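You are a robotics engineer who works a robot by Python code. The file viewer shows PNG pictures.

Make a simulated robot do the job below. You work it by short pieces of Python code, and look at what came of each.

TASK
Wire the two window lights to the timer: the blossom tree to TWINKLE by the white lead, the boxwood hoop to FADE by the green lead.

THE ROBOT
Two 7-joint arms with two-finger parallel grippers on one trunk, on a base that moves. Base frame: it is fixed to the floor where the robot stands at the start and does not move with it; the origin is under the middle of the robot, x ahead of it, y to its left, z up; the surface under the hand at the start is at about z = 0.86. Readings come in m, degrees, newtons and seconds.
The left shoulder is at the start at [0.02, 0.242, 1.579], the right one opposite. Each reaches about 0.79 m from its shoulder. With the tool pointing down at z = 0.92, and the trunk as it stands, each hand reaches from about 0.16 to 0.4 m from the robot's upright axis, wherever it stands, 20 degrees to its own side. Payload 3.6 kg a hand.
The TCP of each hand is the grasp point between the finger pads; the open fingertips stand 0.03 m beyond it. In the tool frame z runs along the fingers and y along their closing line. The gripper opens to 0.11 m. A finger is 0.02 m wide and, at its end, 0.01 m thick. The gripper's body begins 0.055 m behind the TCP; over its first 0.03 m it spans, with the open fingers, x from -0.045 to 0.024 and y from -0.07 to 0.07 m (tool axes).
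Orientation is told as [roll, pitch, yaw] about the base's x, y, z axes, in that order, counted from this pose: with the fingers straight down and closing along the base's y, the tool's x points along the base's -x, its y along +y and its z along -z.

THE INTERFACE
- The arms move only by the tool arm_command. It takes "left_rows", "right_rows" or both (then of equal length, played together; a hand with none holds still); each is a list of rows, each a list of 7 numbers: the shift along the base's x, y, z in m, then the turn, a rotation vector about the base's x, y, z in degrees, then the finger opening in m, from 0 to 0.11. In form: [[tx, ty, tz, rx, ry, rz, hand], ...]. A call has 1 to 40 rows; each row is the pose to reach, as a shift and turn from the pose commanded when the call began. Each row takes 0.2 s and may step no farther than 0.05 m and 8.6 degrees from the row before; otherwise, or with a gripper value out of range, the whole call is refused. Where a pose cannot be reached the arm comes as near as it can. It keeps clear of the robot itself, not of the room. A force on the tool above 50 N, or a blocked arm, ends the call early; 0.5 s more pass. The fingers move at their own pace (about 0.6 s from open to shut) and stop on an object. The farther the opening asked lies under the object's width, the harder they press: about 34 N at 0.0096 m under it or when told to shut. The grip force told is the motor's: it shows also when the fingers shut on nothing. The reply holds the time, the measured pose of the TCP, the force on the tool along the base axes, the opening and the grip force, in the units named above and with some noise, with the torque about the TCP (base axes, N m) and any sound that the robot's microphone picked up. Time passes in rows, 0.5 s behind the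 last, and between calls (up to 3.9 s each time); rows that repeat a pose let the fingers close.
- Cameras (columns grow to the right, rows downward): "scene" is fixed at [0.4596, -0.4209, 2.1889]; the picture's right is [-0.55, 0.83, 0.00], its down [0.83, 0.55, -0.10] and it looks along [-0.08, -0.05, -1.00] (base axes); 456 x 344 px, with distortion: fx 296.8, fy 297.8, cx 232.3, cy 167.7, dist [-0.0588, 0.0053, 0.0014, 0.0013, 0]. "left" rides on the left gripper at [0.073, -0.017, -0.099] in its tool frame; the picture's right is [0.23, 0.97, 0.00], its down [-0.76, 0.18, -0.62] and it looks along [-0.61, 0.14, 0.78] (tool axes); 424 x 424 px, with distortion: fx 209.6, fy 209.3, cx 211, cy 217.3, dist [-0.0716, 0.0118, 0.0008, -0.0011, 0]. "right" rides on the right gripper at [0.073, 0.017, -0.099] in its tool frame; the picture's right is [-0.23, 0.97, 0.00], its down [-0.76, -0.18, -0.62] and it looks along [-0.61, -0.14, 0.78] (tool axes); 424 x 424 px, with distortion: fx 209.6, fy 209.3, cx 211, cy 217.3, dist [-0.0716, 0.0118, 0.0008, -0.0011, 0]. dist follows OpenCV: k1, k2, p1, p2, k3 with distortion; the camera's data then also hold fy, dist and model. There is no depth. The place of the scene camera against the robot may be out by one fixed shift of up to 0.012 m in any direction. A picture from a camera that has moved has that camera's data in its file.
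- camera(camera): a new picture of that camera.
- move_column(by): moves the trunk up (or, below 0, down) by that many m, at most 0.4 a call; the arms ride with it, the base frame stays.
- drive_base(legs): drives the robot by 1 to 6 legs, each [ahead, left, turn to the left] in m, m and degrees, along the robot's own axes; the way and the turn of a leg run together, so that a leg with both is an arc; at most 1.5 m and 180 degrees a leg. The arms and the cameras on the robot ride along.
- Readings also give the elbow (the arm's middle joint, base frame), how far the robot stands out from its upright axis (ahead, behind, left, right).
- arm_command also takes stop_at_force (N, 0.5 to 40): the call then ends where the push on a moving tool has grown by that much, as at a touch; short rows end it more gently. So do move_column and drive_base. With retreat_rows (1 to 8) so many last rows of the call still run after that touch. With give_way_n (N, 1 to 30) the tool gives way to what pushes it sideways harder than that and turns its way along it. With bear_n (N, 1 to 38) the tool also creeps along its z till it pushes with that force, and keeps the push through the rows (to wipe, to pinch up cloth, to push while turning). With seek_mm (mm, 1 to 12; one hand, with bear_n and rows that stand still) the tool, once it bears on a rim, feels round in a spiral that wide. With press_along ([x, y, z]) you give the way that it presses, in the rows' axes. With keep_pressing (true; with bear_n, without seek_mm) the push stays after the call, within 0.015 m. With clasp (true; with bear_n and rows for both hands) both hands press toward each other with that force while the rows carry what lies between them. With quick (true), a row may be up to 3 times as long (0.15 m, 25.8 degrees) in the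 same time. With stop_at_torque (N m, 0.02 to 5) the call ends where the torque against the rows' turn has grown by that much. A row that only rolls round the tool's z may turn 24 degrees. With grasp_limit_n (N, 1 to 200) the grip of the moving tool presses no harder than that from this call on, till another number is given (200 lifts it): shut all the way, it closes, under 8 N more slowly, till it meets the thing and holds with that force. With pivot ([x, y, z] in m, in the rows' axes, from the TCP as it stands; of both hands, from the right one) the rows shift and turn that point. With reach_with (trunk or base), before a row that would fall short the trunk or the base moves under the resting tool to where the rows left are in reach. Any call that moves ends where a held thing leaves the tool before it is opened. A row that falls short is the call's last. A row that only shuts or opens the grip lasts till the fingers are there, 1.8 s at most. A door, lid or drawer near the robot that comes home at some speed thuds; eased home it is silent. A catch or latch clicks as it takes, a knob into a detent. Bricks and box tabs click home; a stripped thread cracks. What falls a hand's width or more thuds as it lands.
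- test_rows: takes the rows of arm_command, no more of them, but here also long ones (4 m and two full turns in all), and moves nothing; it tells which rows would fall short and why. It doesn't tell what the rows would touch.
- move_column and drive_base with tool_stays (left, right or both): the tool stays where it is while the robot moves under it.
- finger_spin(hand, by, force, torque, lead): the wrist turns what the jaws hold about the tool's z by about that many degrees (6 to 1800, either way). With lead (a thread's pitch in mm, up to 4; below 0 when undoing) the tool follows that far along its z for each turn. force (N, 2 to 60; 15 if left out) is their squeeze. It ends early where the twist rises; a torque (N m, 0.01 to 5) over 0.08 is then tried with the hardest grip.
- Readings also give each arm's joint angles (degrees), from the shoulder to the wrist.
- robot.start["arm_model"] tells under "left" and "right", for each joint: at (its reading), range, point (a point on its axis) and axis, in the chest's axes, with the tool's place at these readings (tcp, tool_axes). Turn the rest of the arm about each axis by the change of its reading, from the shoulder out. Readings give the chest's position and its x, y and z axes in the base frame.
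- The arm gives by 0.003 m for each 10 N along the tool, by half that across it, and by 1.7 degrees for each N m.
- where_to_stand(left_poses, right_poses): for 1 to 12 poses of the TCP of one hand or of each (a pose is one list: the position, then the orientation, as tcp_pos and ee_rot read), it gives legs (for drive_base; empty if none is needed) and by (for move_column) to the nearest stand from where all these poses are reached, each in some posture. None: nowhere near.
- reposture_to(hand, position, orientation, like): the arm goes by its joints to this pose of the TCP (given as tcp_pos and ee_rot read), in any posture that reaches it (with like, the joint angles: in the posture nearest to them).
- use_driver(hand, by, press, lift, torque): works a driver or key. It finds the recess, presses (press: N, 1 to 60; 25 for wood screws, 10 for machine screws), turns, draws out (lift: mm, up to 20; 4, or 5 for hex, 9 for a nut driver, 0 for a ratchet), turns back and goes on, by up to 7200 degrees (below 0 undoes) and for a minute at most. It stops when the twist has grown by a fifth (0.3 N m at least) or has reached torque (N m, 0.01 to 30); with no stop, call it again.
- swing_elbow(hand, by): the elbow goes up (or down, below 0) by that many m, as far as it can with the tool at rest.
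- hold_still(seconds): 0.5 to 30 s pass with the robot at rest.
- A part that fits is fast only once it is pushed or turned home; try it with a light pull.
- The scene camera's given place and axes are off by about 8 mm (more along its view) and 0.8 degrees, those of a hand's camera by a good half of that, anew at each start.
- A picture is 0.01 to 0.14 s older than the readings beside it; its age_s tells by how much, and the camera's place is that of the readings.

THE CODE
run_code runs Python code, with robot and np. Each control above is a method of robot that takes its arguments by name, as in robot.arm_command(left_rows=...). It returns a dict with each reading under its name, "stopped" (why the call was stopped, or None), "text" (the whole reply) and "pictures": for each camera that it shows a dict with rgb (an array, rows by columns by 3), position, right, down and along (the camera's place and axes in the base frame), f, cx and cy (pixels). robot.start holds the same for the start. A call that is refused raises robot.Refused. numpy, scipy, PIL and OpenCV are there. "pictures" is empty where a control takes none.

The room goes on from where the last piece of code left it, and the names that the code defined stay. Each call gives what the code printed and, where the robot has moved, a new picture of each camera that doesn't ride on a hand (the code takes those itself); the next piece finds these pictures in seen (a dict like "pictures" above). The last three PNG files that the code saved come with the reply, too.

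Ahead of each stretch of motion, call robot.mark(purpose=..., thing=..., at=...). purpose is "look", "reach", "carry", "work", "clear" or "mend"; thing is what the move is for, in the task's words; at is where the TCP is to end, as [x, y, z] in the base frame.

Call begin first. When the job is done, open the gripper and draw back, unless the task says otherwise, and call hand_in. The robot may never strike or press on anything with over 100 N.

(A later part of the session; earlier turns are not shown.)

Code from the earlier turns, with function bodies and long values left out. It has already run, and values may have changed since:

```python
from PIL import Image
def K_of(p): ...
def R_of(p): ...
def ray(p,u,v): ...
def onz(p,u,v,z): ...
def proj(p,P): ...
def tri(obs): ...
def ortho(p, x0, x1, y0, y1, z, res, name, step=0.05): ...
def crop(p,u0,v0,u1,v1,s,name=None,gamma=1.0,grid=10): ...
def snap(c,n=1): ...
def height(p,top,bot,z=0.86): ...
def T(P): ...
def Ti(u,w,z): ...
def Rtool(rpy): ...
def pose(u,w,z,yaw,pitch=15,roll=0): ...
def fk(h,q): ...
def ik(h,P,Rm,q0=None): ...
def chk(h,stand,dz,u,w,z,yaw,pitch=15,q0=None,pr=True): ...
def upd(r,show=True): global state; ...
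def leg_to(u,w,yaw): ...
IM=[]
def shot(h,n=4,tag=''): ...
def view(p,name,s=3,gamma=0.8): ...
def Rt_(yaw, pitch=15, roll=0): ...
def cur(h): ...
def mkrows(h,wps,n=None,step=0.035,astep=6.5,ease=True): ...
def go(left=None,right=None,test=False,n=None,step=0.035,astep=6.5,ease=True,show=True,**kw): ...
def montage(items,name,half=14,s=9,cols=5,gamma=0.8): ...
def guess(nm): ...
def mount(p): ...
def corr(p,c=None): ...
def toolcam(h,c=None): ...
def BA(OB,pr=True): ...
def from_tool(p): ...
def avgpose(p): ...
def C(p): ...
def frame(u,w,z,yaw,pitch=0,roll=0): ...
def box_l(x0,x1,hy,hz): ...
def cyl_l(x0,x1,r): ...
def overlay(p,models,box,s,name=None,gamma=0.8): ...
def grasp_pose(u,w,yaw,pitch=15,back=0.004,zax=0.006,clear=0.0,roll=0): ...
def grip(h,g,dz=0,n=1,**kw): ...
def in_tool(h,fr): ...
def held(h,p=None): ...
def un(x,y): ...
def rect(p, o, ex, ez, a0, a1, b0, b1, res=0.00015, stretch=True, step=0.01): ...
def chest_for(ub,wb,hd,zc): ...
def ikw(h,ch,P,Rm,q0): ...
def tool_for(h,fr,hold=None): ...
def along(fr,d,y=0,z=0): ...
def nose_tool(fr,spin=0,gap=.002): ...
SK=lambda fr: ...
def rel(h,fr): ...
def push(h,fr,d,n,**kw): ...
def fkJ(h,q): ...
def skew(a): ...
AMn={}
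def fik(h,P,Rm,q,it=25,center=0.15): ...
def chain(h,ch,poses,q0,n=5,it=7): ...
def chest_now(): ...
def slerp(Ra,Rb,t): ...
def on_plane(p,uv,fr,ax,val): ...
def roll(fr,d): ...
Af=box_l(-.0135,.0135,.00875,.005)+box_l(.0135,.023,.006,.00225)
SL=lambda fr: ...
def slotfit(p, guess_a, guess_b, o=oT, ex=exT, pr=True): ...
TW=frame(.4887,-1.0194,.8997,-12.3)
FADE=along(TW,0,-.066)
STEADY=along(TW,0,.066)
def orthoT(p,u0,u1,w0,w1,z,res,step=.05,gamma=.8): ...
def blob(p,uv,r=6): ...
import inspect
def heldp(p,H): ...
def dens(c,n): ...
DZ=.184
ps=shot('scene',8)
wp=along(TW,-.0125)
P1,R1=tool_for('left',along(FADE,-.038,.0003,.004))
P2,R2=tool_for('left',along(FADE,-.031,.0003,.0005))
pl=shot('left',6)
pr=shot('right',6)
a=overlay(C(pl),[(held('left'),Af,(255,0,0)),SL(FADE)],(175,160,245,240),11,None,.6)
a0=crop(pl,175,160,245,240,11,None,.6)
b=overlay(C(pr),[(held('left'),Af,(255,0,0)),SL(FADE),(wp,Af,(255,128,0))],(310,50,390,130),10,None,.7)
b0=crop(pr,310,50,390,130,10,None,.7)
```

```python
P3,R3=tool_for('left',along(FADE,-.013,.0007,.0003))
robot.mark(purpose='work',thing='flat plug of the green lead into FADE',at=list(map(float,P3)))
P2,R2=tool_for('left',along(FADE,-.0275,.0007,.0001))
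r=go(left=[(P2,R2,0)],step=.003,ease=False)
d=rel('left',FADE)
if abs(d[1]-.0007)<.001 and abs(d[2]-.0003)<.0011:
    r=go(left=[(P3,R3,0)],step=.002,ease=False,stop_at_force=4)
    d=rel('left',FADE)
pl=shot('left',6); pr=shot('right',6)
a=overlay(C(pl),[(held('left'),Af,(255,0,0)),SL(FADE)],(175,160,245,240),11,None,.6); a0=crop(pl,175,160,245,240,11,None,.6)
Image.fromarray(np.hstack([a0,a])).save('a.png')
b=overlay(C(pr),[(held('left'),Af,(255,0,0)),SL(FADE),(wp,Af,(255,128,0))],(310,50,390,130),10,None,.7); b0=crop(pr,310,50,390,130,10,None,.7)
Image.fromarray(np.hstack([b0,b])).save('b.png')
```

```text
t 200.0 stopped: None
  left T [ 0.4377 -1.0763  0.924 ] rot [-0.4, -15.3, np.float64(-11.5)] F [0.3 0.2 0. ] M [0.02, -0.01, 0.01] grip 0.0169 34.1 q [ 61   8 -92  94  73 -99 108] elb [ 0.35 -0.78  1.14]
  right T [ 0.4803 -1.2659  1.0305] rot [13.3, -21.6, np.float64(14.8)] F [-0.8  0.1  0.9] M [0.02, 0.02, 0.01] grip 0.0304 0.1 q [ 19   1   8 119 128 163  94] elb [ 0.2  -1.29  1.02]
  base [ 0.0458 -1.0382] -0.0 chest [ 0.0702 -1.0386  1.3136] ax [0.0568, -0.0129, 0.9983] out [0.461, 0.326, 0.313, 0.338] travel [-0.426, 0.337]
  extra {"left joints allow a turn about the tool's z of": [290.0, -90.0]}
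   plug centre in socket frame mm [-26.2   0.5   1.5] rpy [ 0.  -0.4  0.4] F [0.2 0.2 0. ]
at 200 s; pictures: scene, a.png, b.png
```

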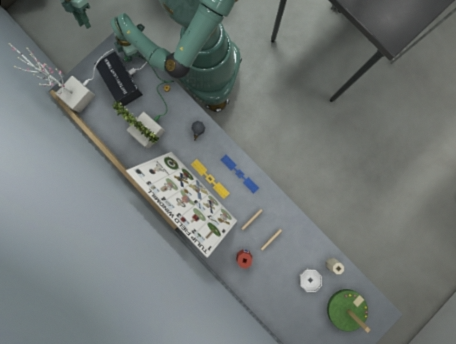

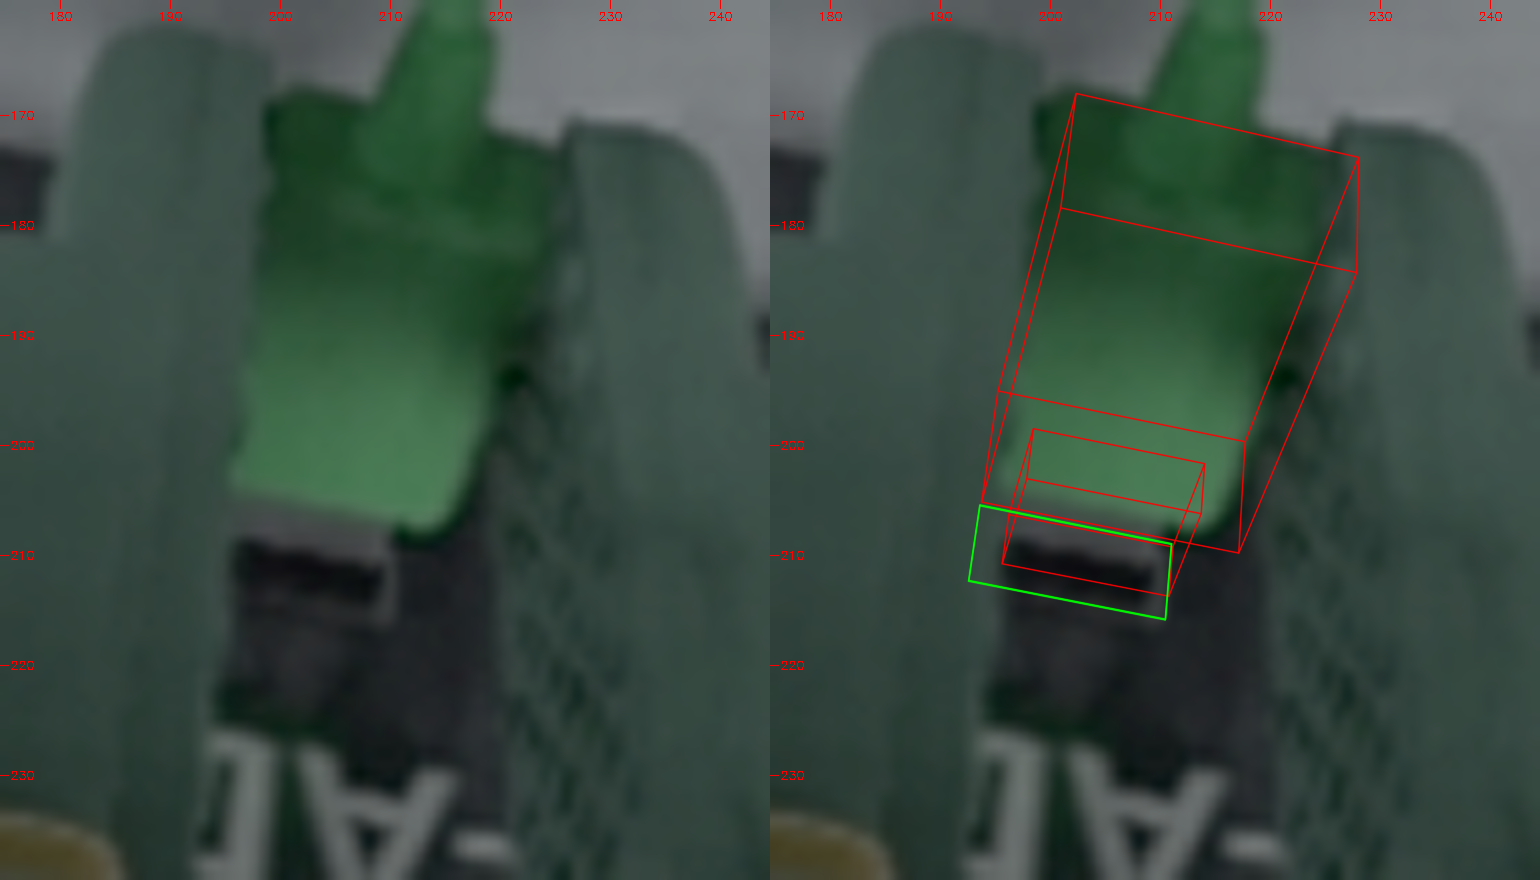

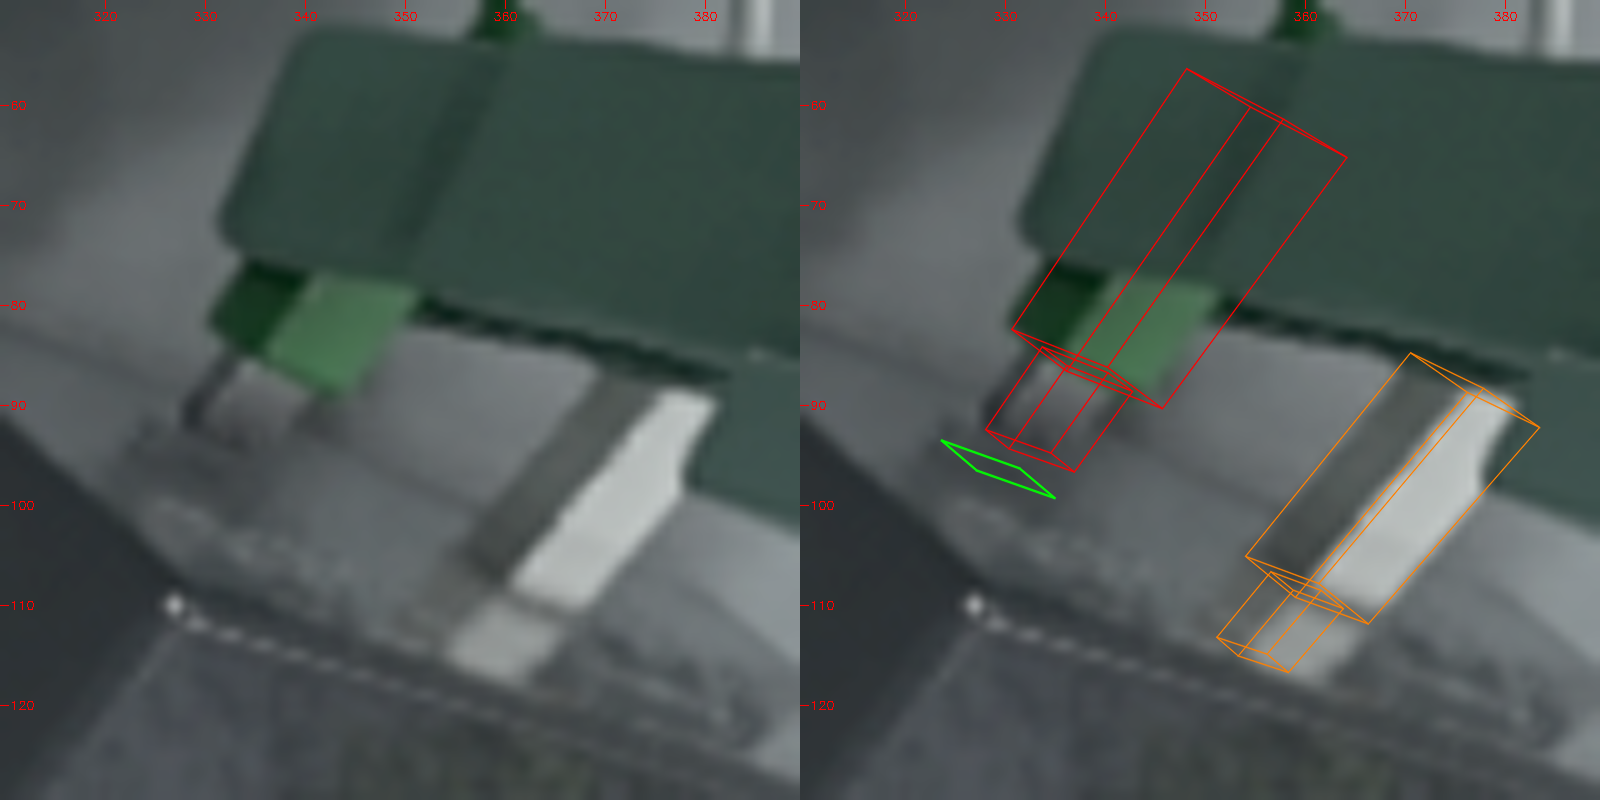

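```python
P3,R3=tool_for('left',along(FADE,-.013,.0006,.0009))
r=go(left=[(P3,cur('left')[1],0)],step=.002,ease=False,stop_at_force=4)
d=rel('left',FADE)
pl=shot('left',6); pr=shot('right',6)
a=overlay(C(pl),[(held('left'),Af,(255,0,0)),SL(FADE)],(175,160,245,240),11,None,.6); a0=crop(pl,175,160,245,240,11,None,.6)
Image.fromarray(np.hstack([a0,a])).save('a.png')
b=overlay(C(pr),[(held('left'),Af,(255,0,0)),SL(FADE),(wp,Af,(255,128,0))],(310,50,390,130),10,None,.7); b0=crop(pr,310,50,390,130,10,None,.7)
Image.fromarray(np.hstack([b0,b])).save('b.png')
```

```text
t 201.5 stopped: stopped in row 5 (left hand): the force on the tool changed by as much as was asked; the commanded pose now lies on the row's line, as far along as the tool got
  left T [ 0.4419 -1.0779  0.9231] rot [-0.3, -15.3, np.float64(-11.4)] F [0.5 1.4 0.9] M [0.01, -0.05, 0.03] grip 0.0169 33.9 q [ 61   8 -92  93  73 -98 107] elb [ 0.36 -0.78  1.14]
  right T [ 0.4803 -1.2658  1.0306] rot [13.3, -21.6, np.float64(14.8)] F [0.3 0.2 0.5] M [0.01, 0.0, 0.01] grip 0.0304 0.1 q [ 19   1   8 119 128 163  94] elb [ 0.2  -1.29  1.02]
  base [ 0.0458 -1.0382] -0.0 chest [ 0.0702 -1.0384  1.3136] ax [0.0567, -0.0128, 0.9983] out [0.461, 0.326, 0.313, 0.338] travel [-0.427, 0.336]
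  extra {"left joints allow a turn about the tool's z of": [280.0, -90.0], 'stopped in row 5 (left hand)': "the force on the tool changed by as much as was asked; the commanded pose now lies on the row's line, as far along as the tool got"}
   plug centre in socket frame mm [-21.7  -0.1   0.6] rpy [ 0.1 -0.4  0.5] F [0.2 1.5 0.9]
at 201 s; pictures: scene, a.png, b.png
```

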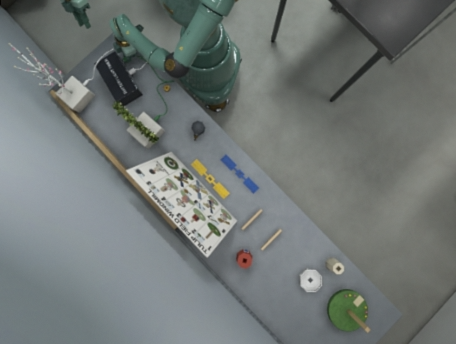

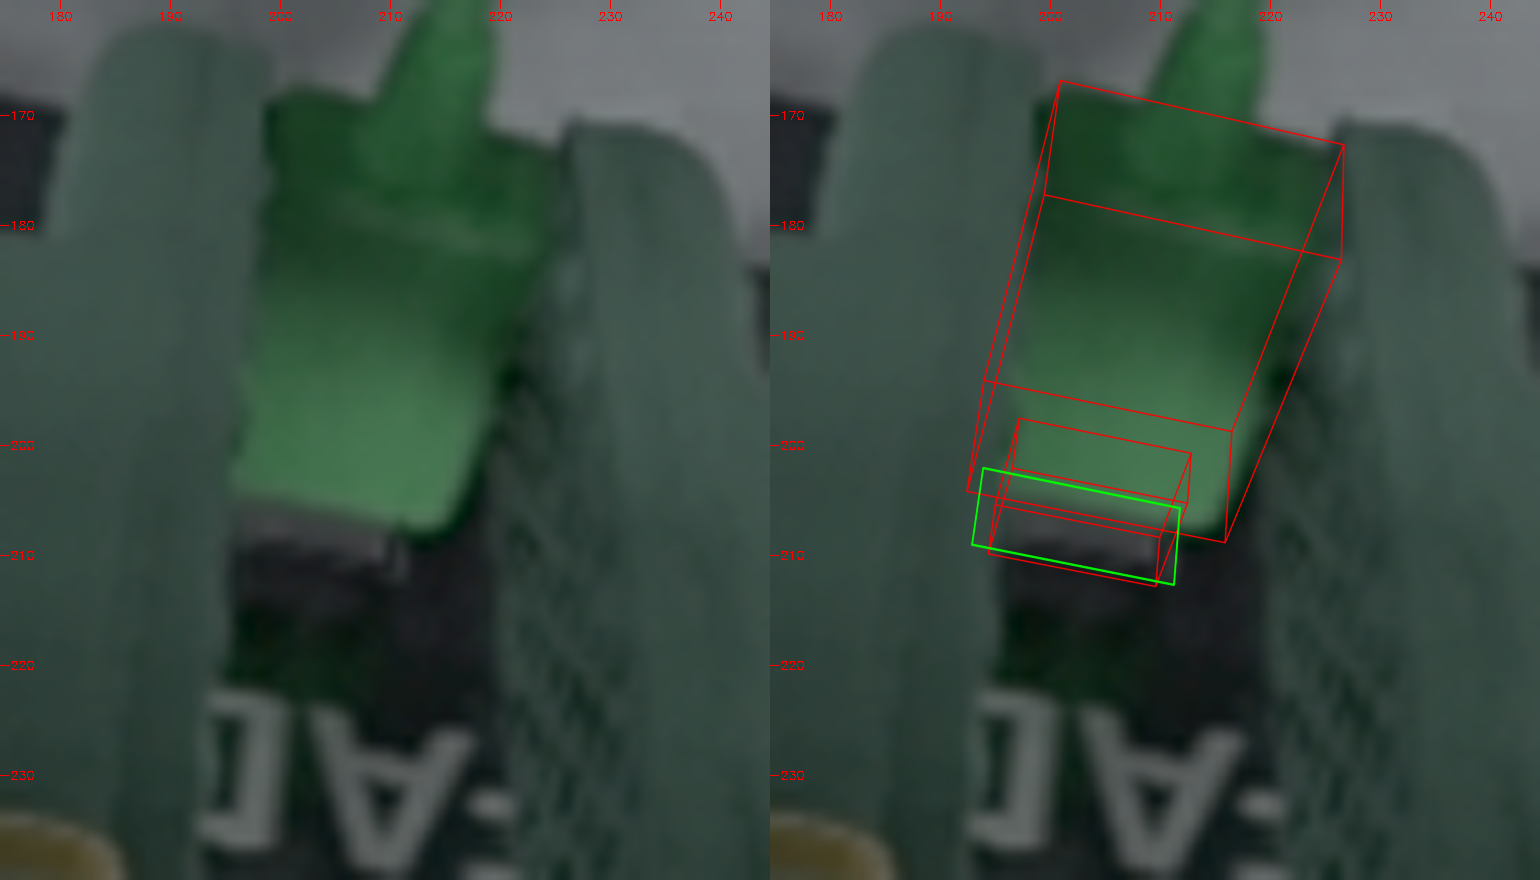

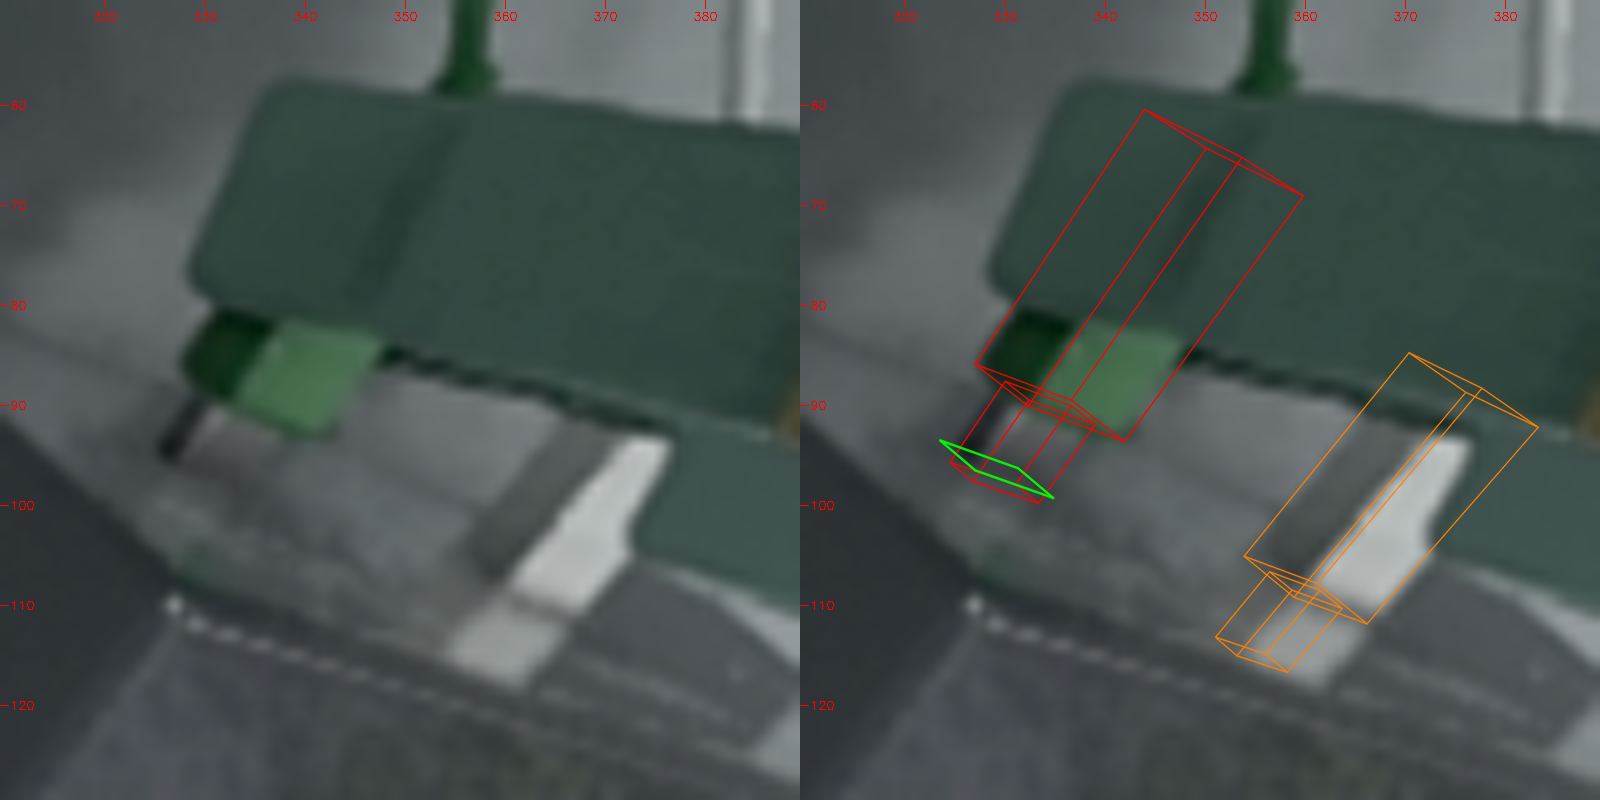

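```python
print(np.array(Af[-1]).max(0),np.array(Af[0]).min(0))
Image.fromarray(np.hstack([crop(p_,188,195,224,235,16,None,.5,5) for p_ in (IM[51],IM[-4],pl)])).save('a.png')
u,v=proj(C(IM[52]),TW[0][None])[0].astype(int)
Image.fromarray(np.hstack([crop(IM[52],u-15,v-22,u+25,v+18,15,None,.6,5),crop(IM[-3],314,75,354,115,15,None,.6,5),crop(pr,314,75,354,115,15,None,.6,5)])).save('b.png')
```

```text
[0.023   0.006   0.00225] [-0.0135  -0.00875 -0.005  ]
at 201 s; pictures: a.png, b.png
```

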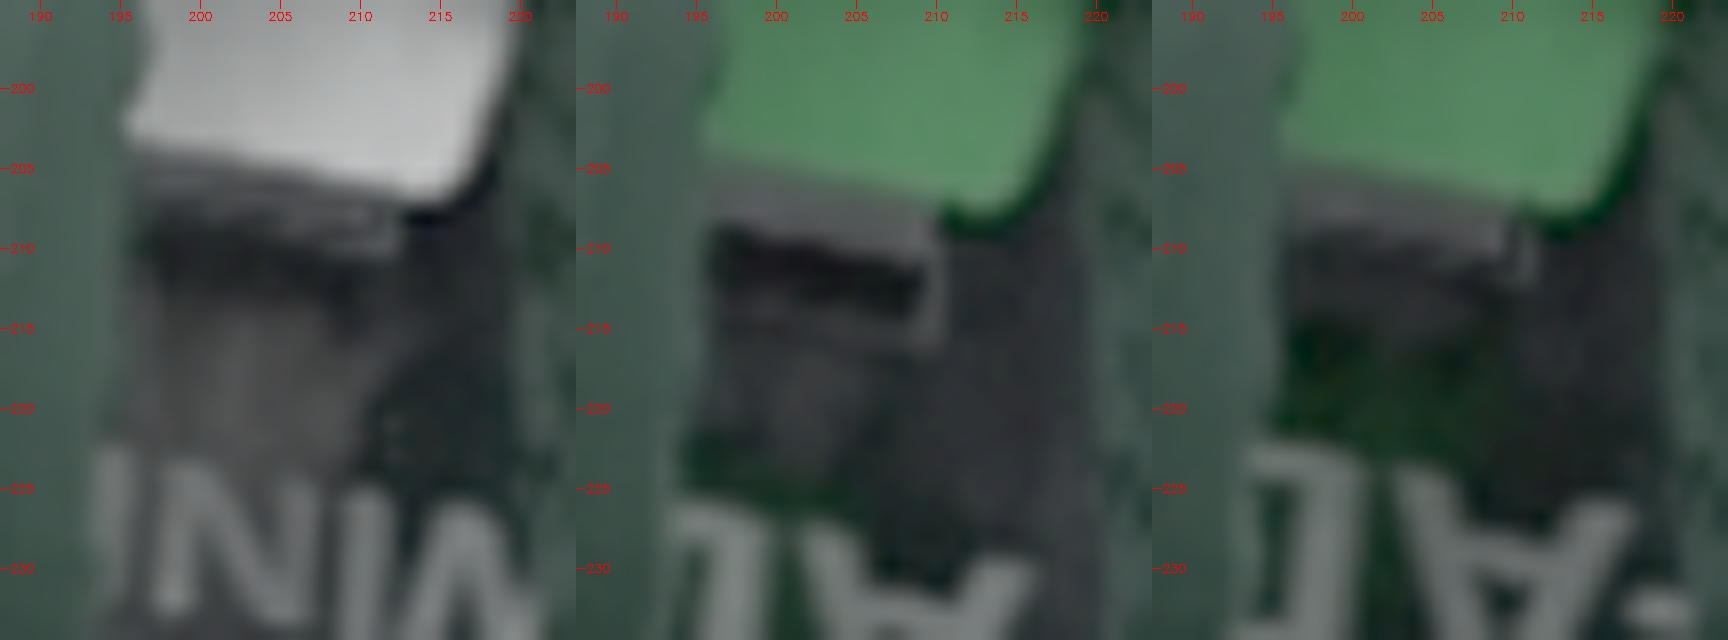

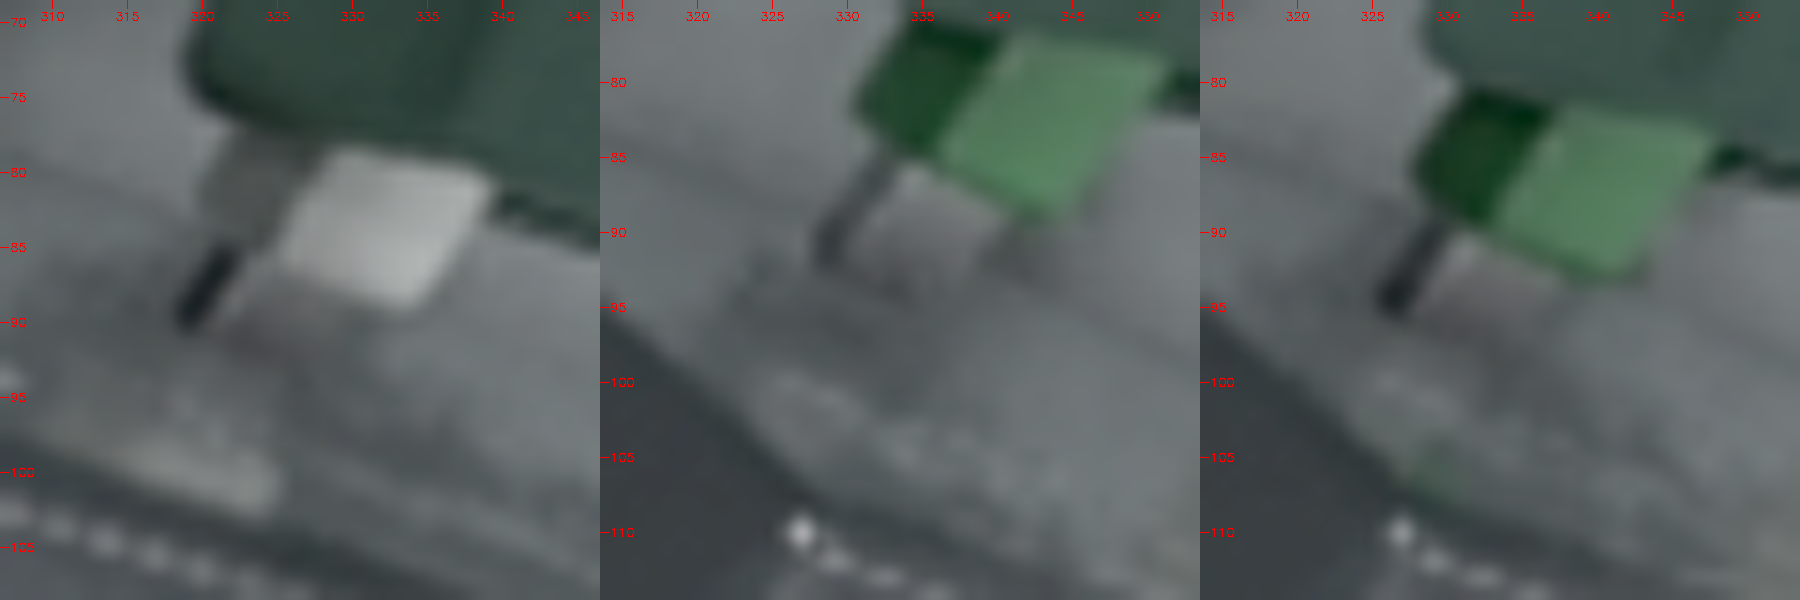

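```python
ax=FADE[1]
rows=[list(map(float,ax@np.array([.0115*(i+1)/9,.0007*min(1,(i+1)/2),.0003*min(1,(i+1)/2)])))+[0,0,0,0] for i in range(9)]
r=upd(robot.arm_command(left_rows=rows,stop_at_force=15)); d=rel('left',FADE); print(r.get('heard'))
pl=shot('left',6); pr=shot('right',6)
a=overlay(C(pl),[(held('left'),Af,(255,0,0)),SL(FADE),SL(STEADY),(wp,Af,(255,128,0))],(150,150,350,260),8,'a.png',.6)
b=overlay(C(pr),[(held('left'),Af,(255,0,0)),SL(FADE),(wp,Af,(255,128,0))],(310,50,390,130),10,None,.7); b0=crop(pr,310,50,390,130,10,None,.7)
Image.fromarray(np.hstack([b0,b])).save('b.png')
```

```text
t 203.6 stopped: None
  left T [ 0.4485 -1.0788  0.9235] rot [-0.5, -14.6, np.float64(-11.6)] F [-8.5  0.9  0.1] M [0.11, 0.24, -0.01] grip 0.0169 34.1 q [ 61   8 -91  91  74 -98 105] elb [ 0.35 -0.79  1.15]
  right T [ 0.4798 -1.2654  1.0289] rot [13.3, -21.7, np.float64(14.8)] F [ 0.4 -0.1 -1.4] M [0.0, 0.02, 0.02] grip 0.0304 0.0 q [ 19   1   8 119 128 163  94] elb [ 0.2  -1.29  1.02]
  base [ 0.0458 -1.0382] -0.0 chest [ 0.0694 -1.0386  1.3139] ax [0.0559, -0.0126, 0.9984] out [0.46, 0.326, 0.312, 0.337] travel [-0.427, 0.336]
  extra {"left joints allow a turn about the tool's z of": [280.0, -90.0]}
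   plug centre in socket frame mm [-15.4   0.3   0.9] rpy [-0.1  0.3  0.2] F [-8.5 -1.   0.1]
None
at 204 s; pictures: scene, a.png, b.png
```

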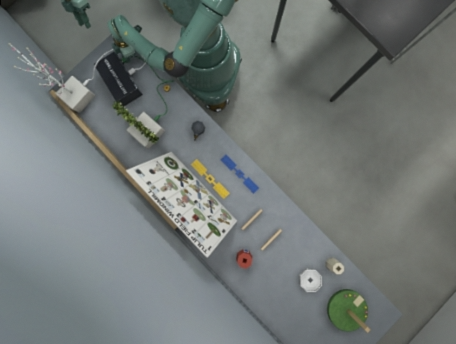

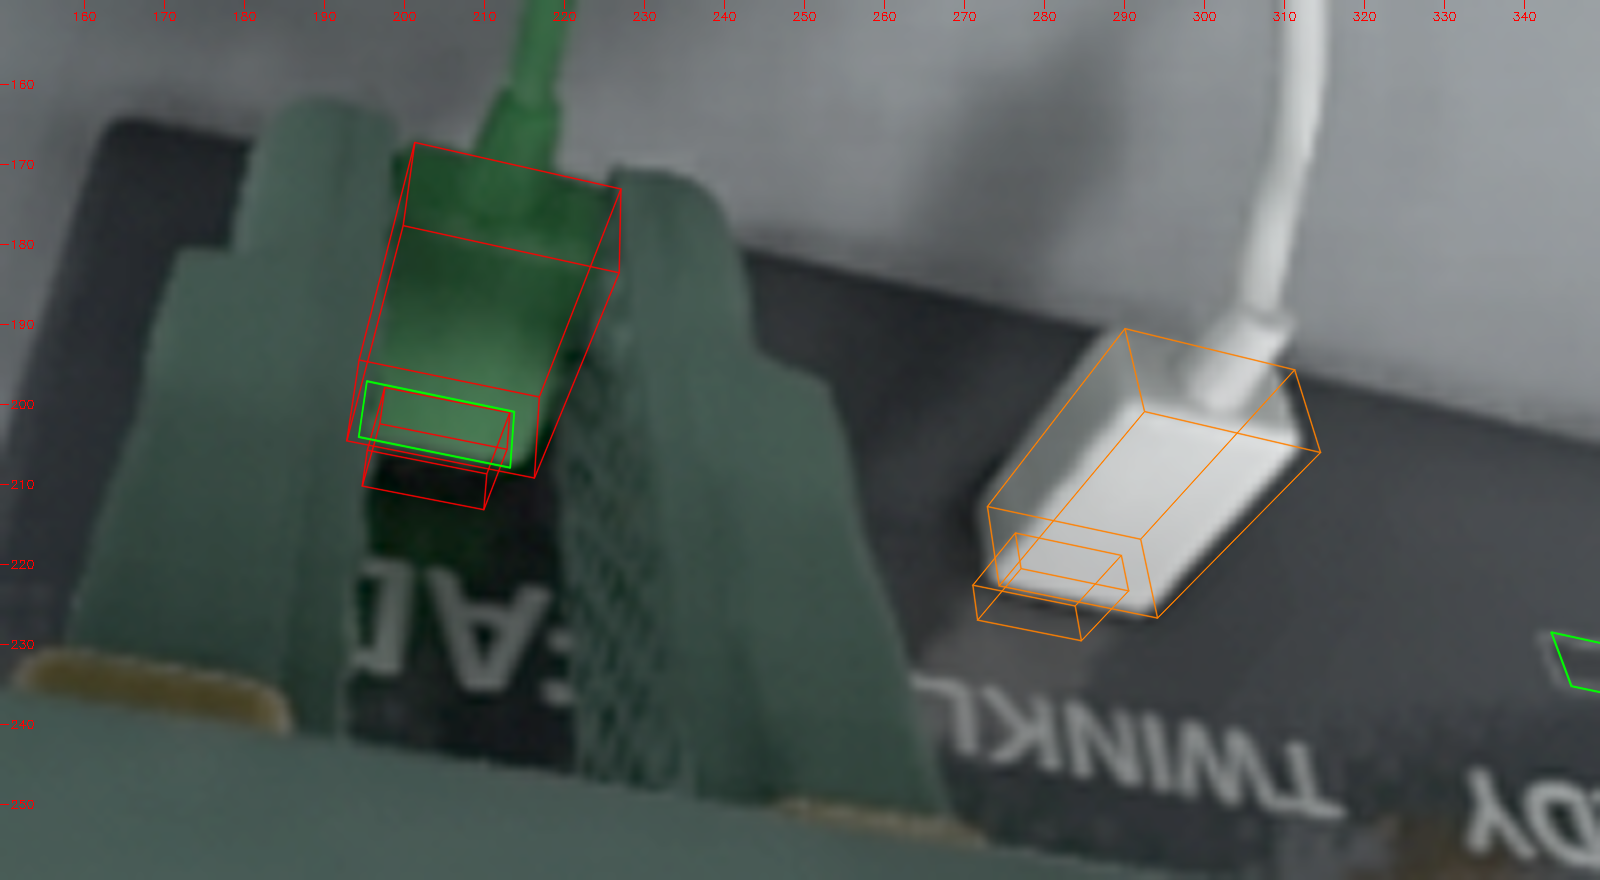

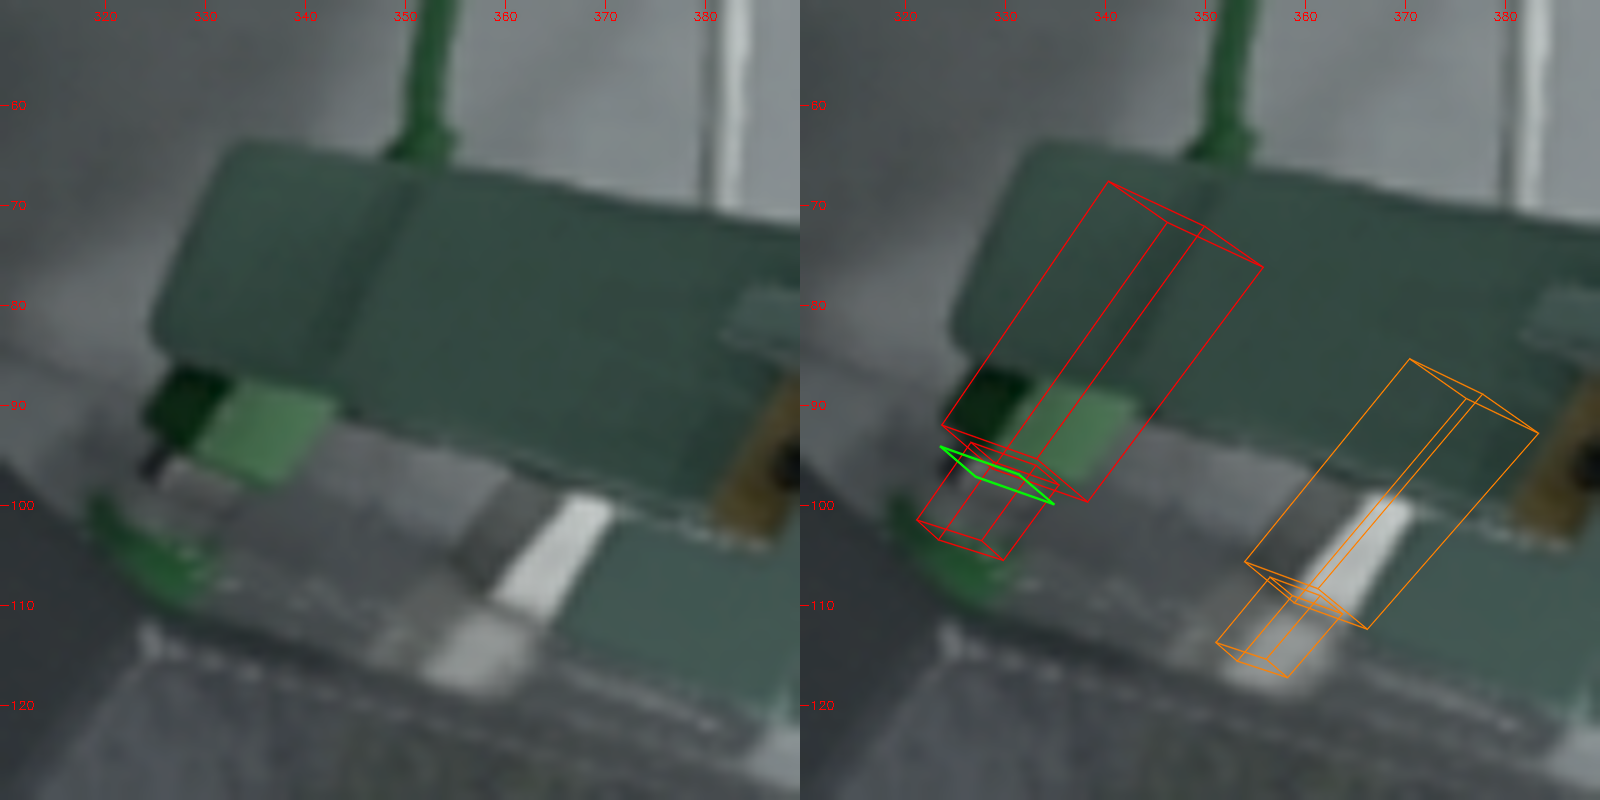

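```python
Fs={'left':[],'right':[]}
for i in range(8):
    r=robot.camera(camera='scene')
    for h in Fs:
        if h+'_wrist_force' in r: Fs[h].append(r[h+'_wrist_force'])
print({h:(np.mean(v,0).round(2) if v else None) for h,v in Fs.items()}, list(r.keys()))
ps2=shot('scene',10)
Image.fromarray(np.hstack([crop(p_,85,35,155,115,11,None,.7) for p_ in (ps,ps2)])).save('a.png')
Image.fromarray(np.hstack([crop(pl,0,0,424,424,2,None,.8,50),crop(pr,0,0,424,424,2,None,.8,50)])).save('b.png')
ids=[p['id'] for p in IM[-8:]]; print([(p['id'],p['h']) for p in IM[-10:]])
rs=[p for p in IM[-8:] if p['h']=='right']
Image.fromarray(np.hstack([crop(p_,250,60,424,200,5,None,.7) for p_ in rs[-2:]])).save('c.png')
```

```text
{'left': None, 'right': None} ['stopped', 'text', 'taken', 'pictures']
[(109, 'scene'), (110, 'left'), (111, 'right'), (112, 'left'), (113, 'right'), (114, 'left'), (115, 'right'), (116, 'left'), (117, 'right'), (118, 'scene')]
at 204 s; pictures: a.png, b.png, c.png
```

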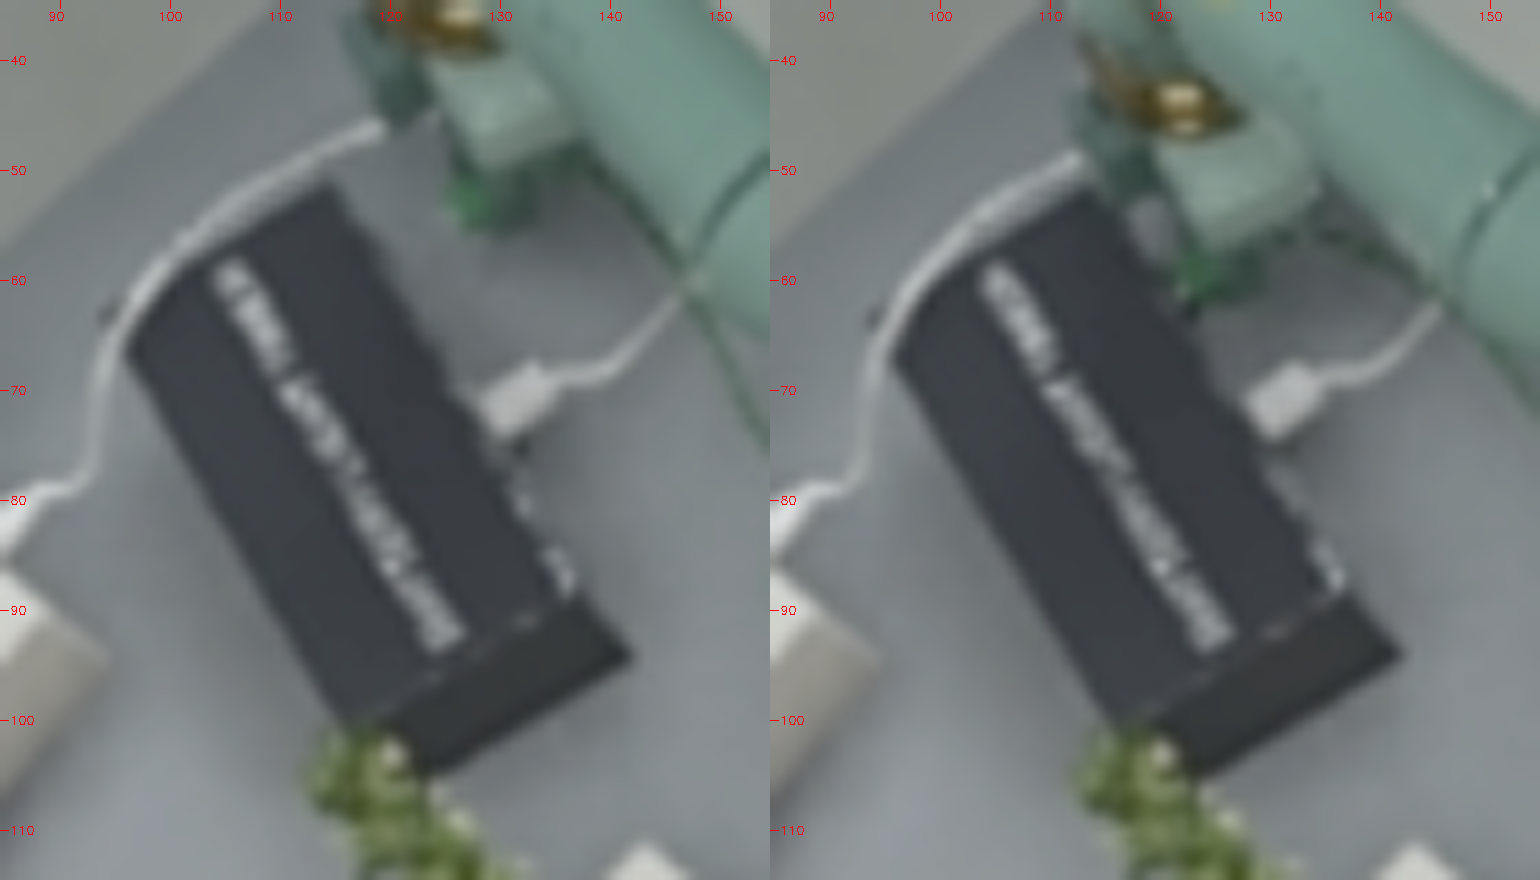

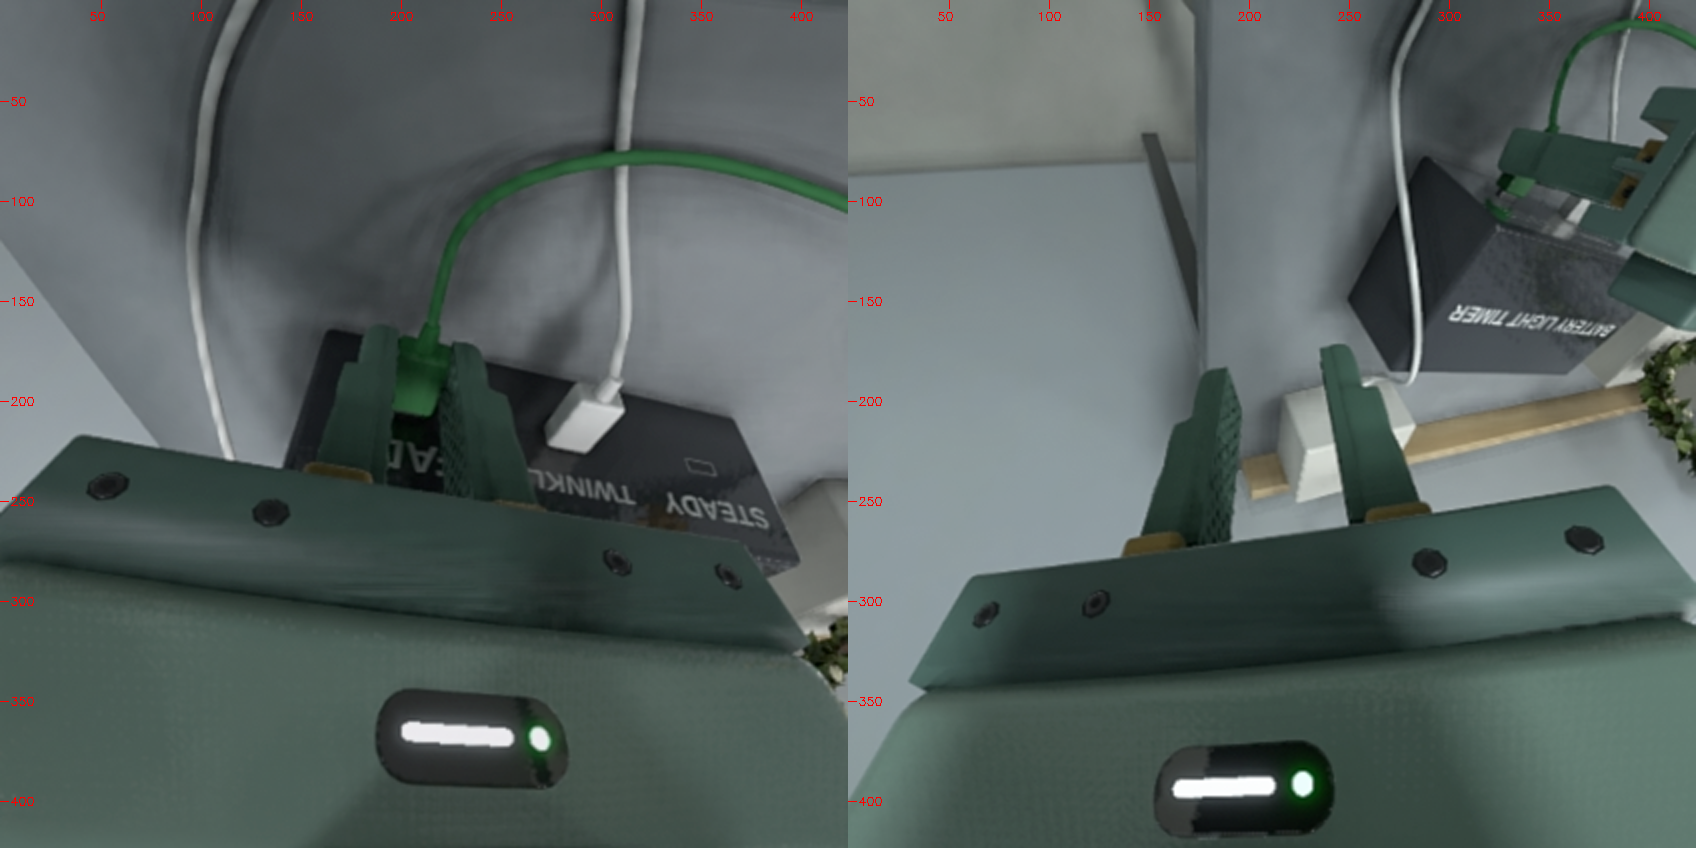

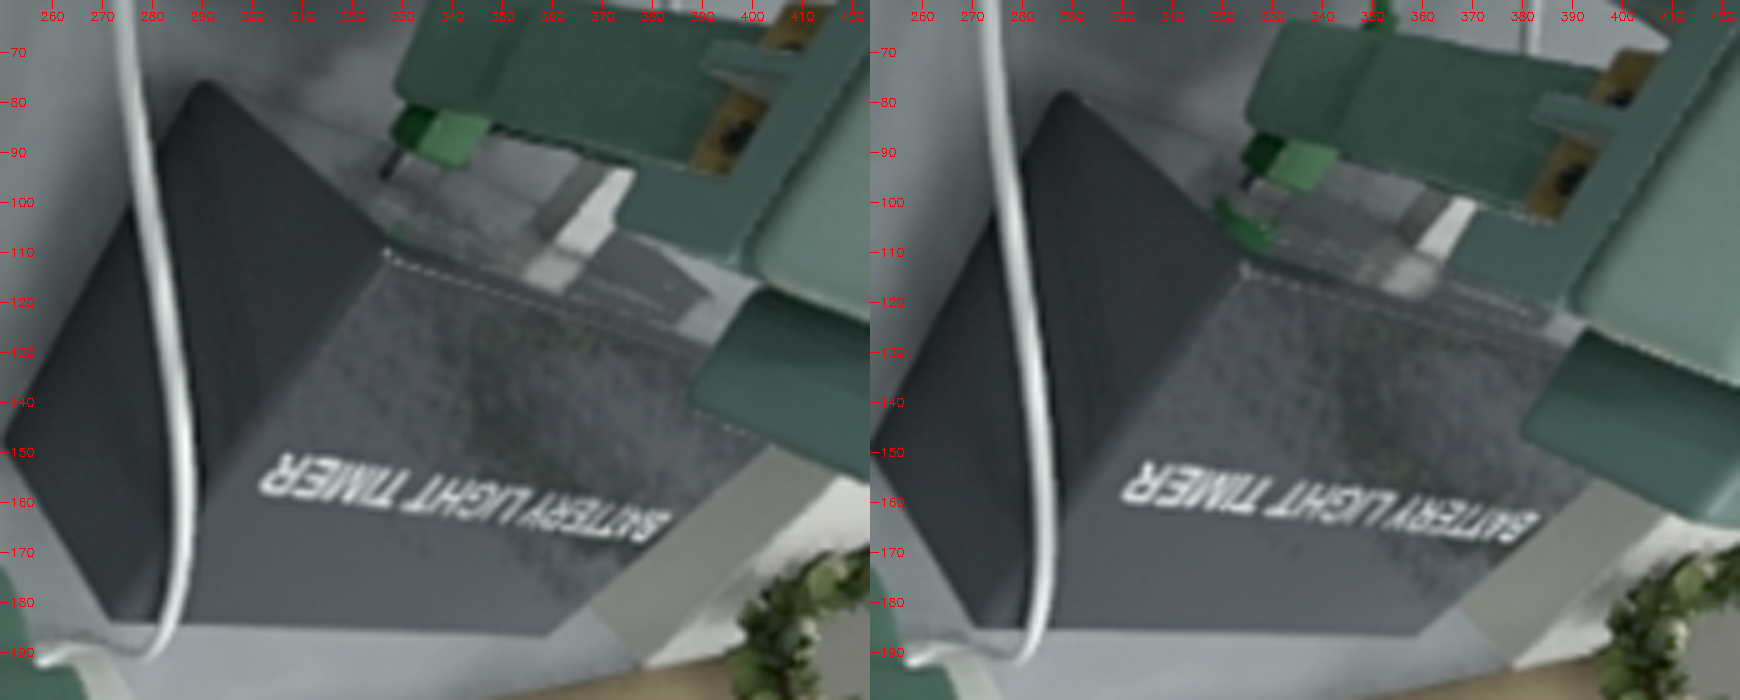

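```python
Cr=C(pr)
cor=[T(onz(Cr,u,v,.938)) for u,v in ((324.5,113),(270.5,185),(358,187))]; print(np.round(cor,4))
print('bottom',T(onz(Cr,288.5,77.5,.860)),T(onz(Cr,249.5,149,.860)))
Cs=C(ps2); print('scene',[T(onz(Cs,u,v,.938)).round(4) for u,v in ((113.5,51.5),(95.3,66.5),(136.5,88.5))])
# white lead by the timer's right end
from scipy.interpolate import splprep,splev
B=dens(np.array([(86,80),(91.5,78.5),(93,73),(94.5,66),(98,60),(104,54.5),(111,49.7),(119,46)],float),150)
Cs0=C(ps); Cr0=C(IM[108])
for a in [(281,190),(286,170),(285,150),(281,120),(277,90),(274,60),(276,30)]:
    best=sorted([(np.abs(e).sum(),j,T(X).round(3).tolist()) for j,b in enumerate(B) for X,e in [tri([(Cr0,*a),(Cs0,*b)])]])[:1]; print(a,best)
print(np.array(robot.start['arm_model']['right']['joints'] if 'joints' in robot.start['arm_model']['right'] else 0).shape, AMn['right'][6])
def boxpts(b,n=5):
    g=np.stack(np.meshgrid(*[np.linspace(b[2*i],b[2*i+1],n) for i in range(3)],indexing='ij'),-1).reshape(-1,3)
    m=np.any([(np.isclose(g[:,i],b[2*i])|np.isclose(g[:,i],b[2*i+1])) for i in range(3)],0); return g[m]
GB=[(-.011,.011,-.028,.028,-.055,.03),(-.045,.026,-.07,.07,-.085,-.055),(-.06,.05,-.075,.075,-.135,-.085),(.03,.098,-.04,.04,-.135,-.085),(-.045,.045,-.045,.045,-.27,-.135)]
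GP=np.vstack([boxpts(b,6) for b in GB])
def dbox(P,b):
    lo=np.array(b[0::2]);hi=np.array(b[1::2]); return np.linalg.norm(np.maximum(0,np.maximum(lo-P,P-hi)),axis=1)
def gap(A,B):
    Pa=(GP@A[1].T+A[0]-B[0])@B[1]; Pb=(GP@B[1].T+B[0]-A[0])@A[1]
    return min(min(dbox(Pa,b).min(),dbox(Pb,b).min()) for b in GB)
print('gap now',gap(cur('left'),cur('right')))
mods=[(cur('left'),box_l(b[0],b[1],b[3],0) if False else [np.array([[b[i],b[2+j],b[4+k]] for i,j,k in seq]) for seq in ([(0,0,0),(1,0,0),(1,1,0),(0,1,0),(0,0,0),(0,0,1),(1,0,1),(1,1,1),(0,1,1),(0,0,1)],[(1,0,0),(1,0,1)],[(1,1,0),(1,1,1)],[(0,1,0),(0,1,1)])],(255,0,0)) for b in GB[:4]]
overlay(Cr,mods,(280,0,424,200),5,'a.png',.7)
IMl=IM[103]; fl=(IM[102]['tcp'],Rtool(IM[102]['rot']))
overlay(C(IMl),[(fl,m[1],m[2]) for m in mods],(190,20,424,230),4,'b.png',.7);
```

```text
[[ 0.472  -1.1214  0.938 ]
 [ 0.5739 -1.1446  0.938 ]
 [ 0.6162 -0.943   0.938 ]]
bottom [ 0.4711 -1.1194  0.86  ] [ 0.5756 -1.1421  0.86  ]
scene [array([ 0.4734, -1.1316,  0.938 ]), array([ 0.5777, -1.1371,  0.938 ]), array([ 0.5137, -0.9296,  0.938 ])]
(281, 190) [(np.float64(0.0), 59, [0.572, -1.136, 0.951])]
(286, 170) [(np.float64(0.4), 83, [0.536, -1.145, 0.949])]
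(285, 150) [(np.float64(0.5), 98, [0.514, -1.151, 0.94])]
(281, 120) [(np.float64(0.30000000000000004), 115, [0.488, -1.159, 0.923])]
(277, 90) [(np.float64(0.6), 130, [0.464, -1.164, 0.907])]
(274, 60) [(np.float64(0.2), 143, [0.444, -1.168, 0.892])]
(276, 30) [(np.float64(12.299999999999999), 149, [0.428, -1.17, 0.881])]
() [[ -66.  170.]
 [ -23.  147.]
 [-147.  147.]
 [   2.  144.]
 [-164.  164.]
 [-164.  164.]
 [-172.  172.]]
gap now 0.06560127292370985
at 204 s; pictures: a.png, b.png
```

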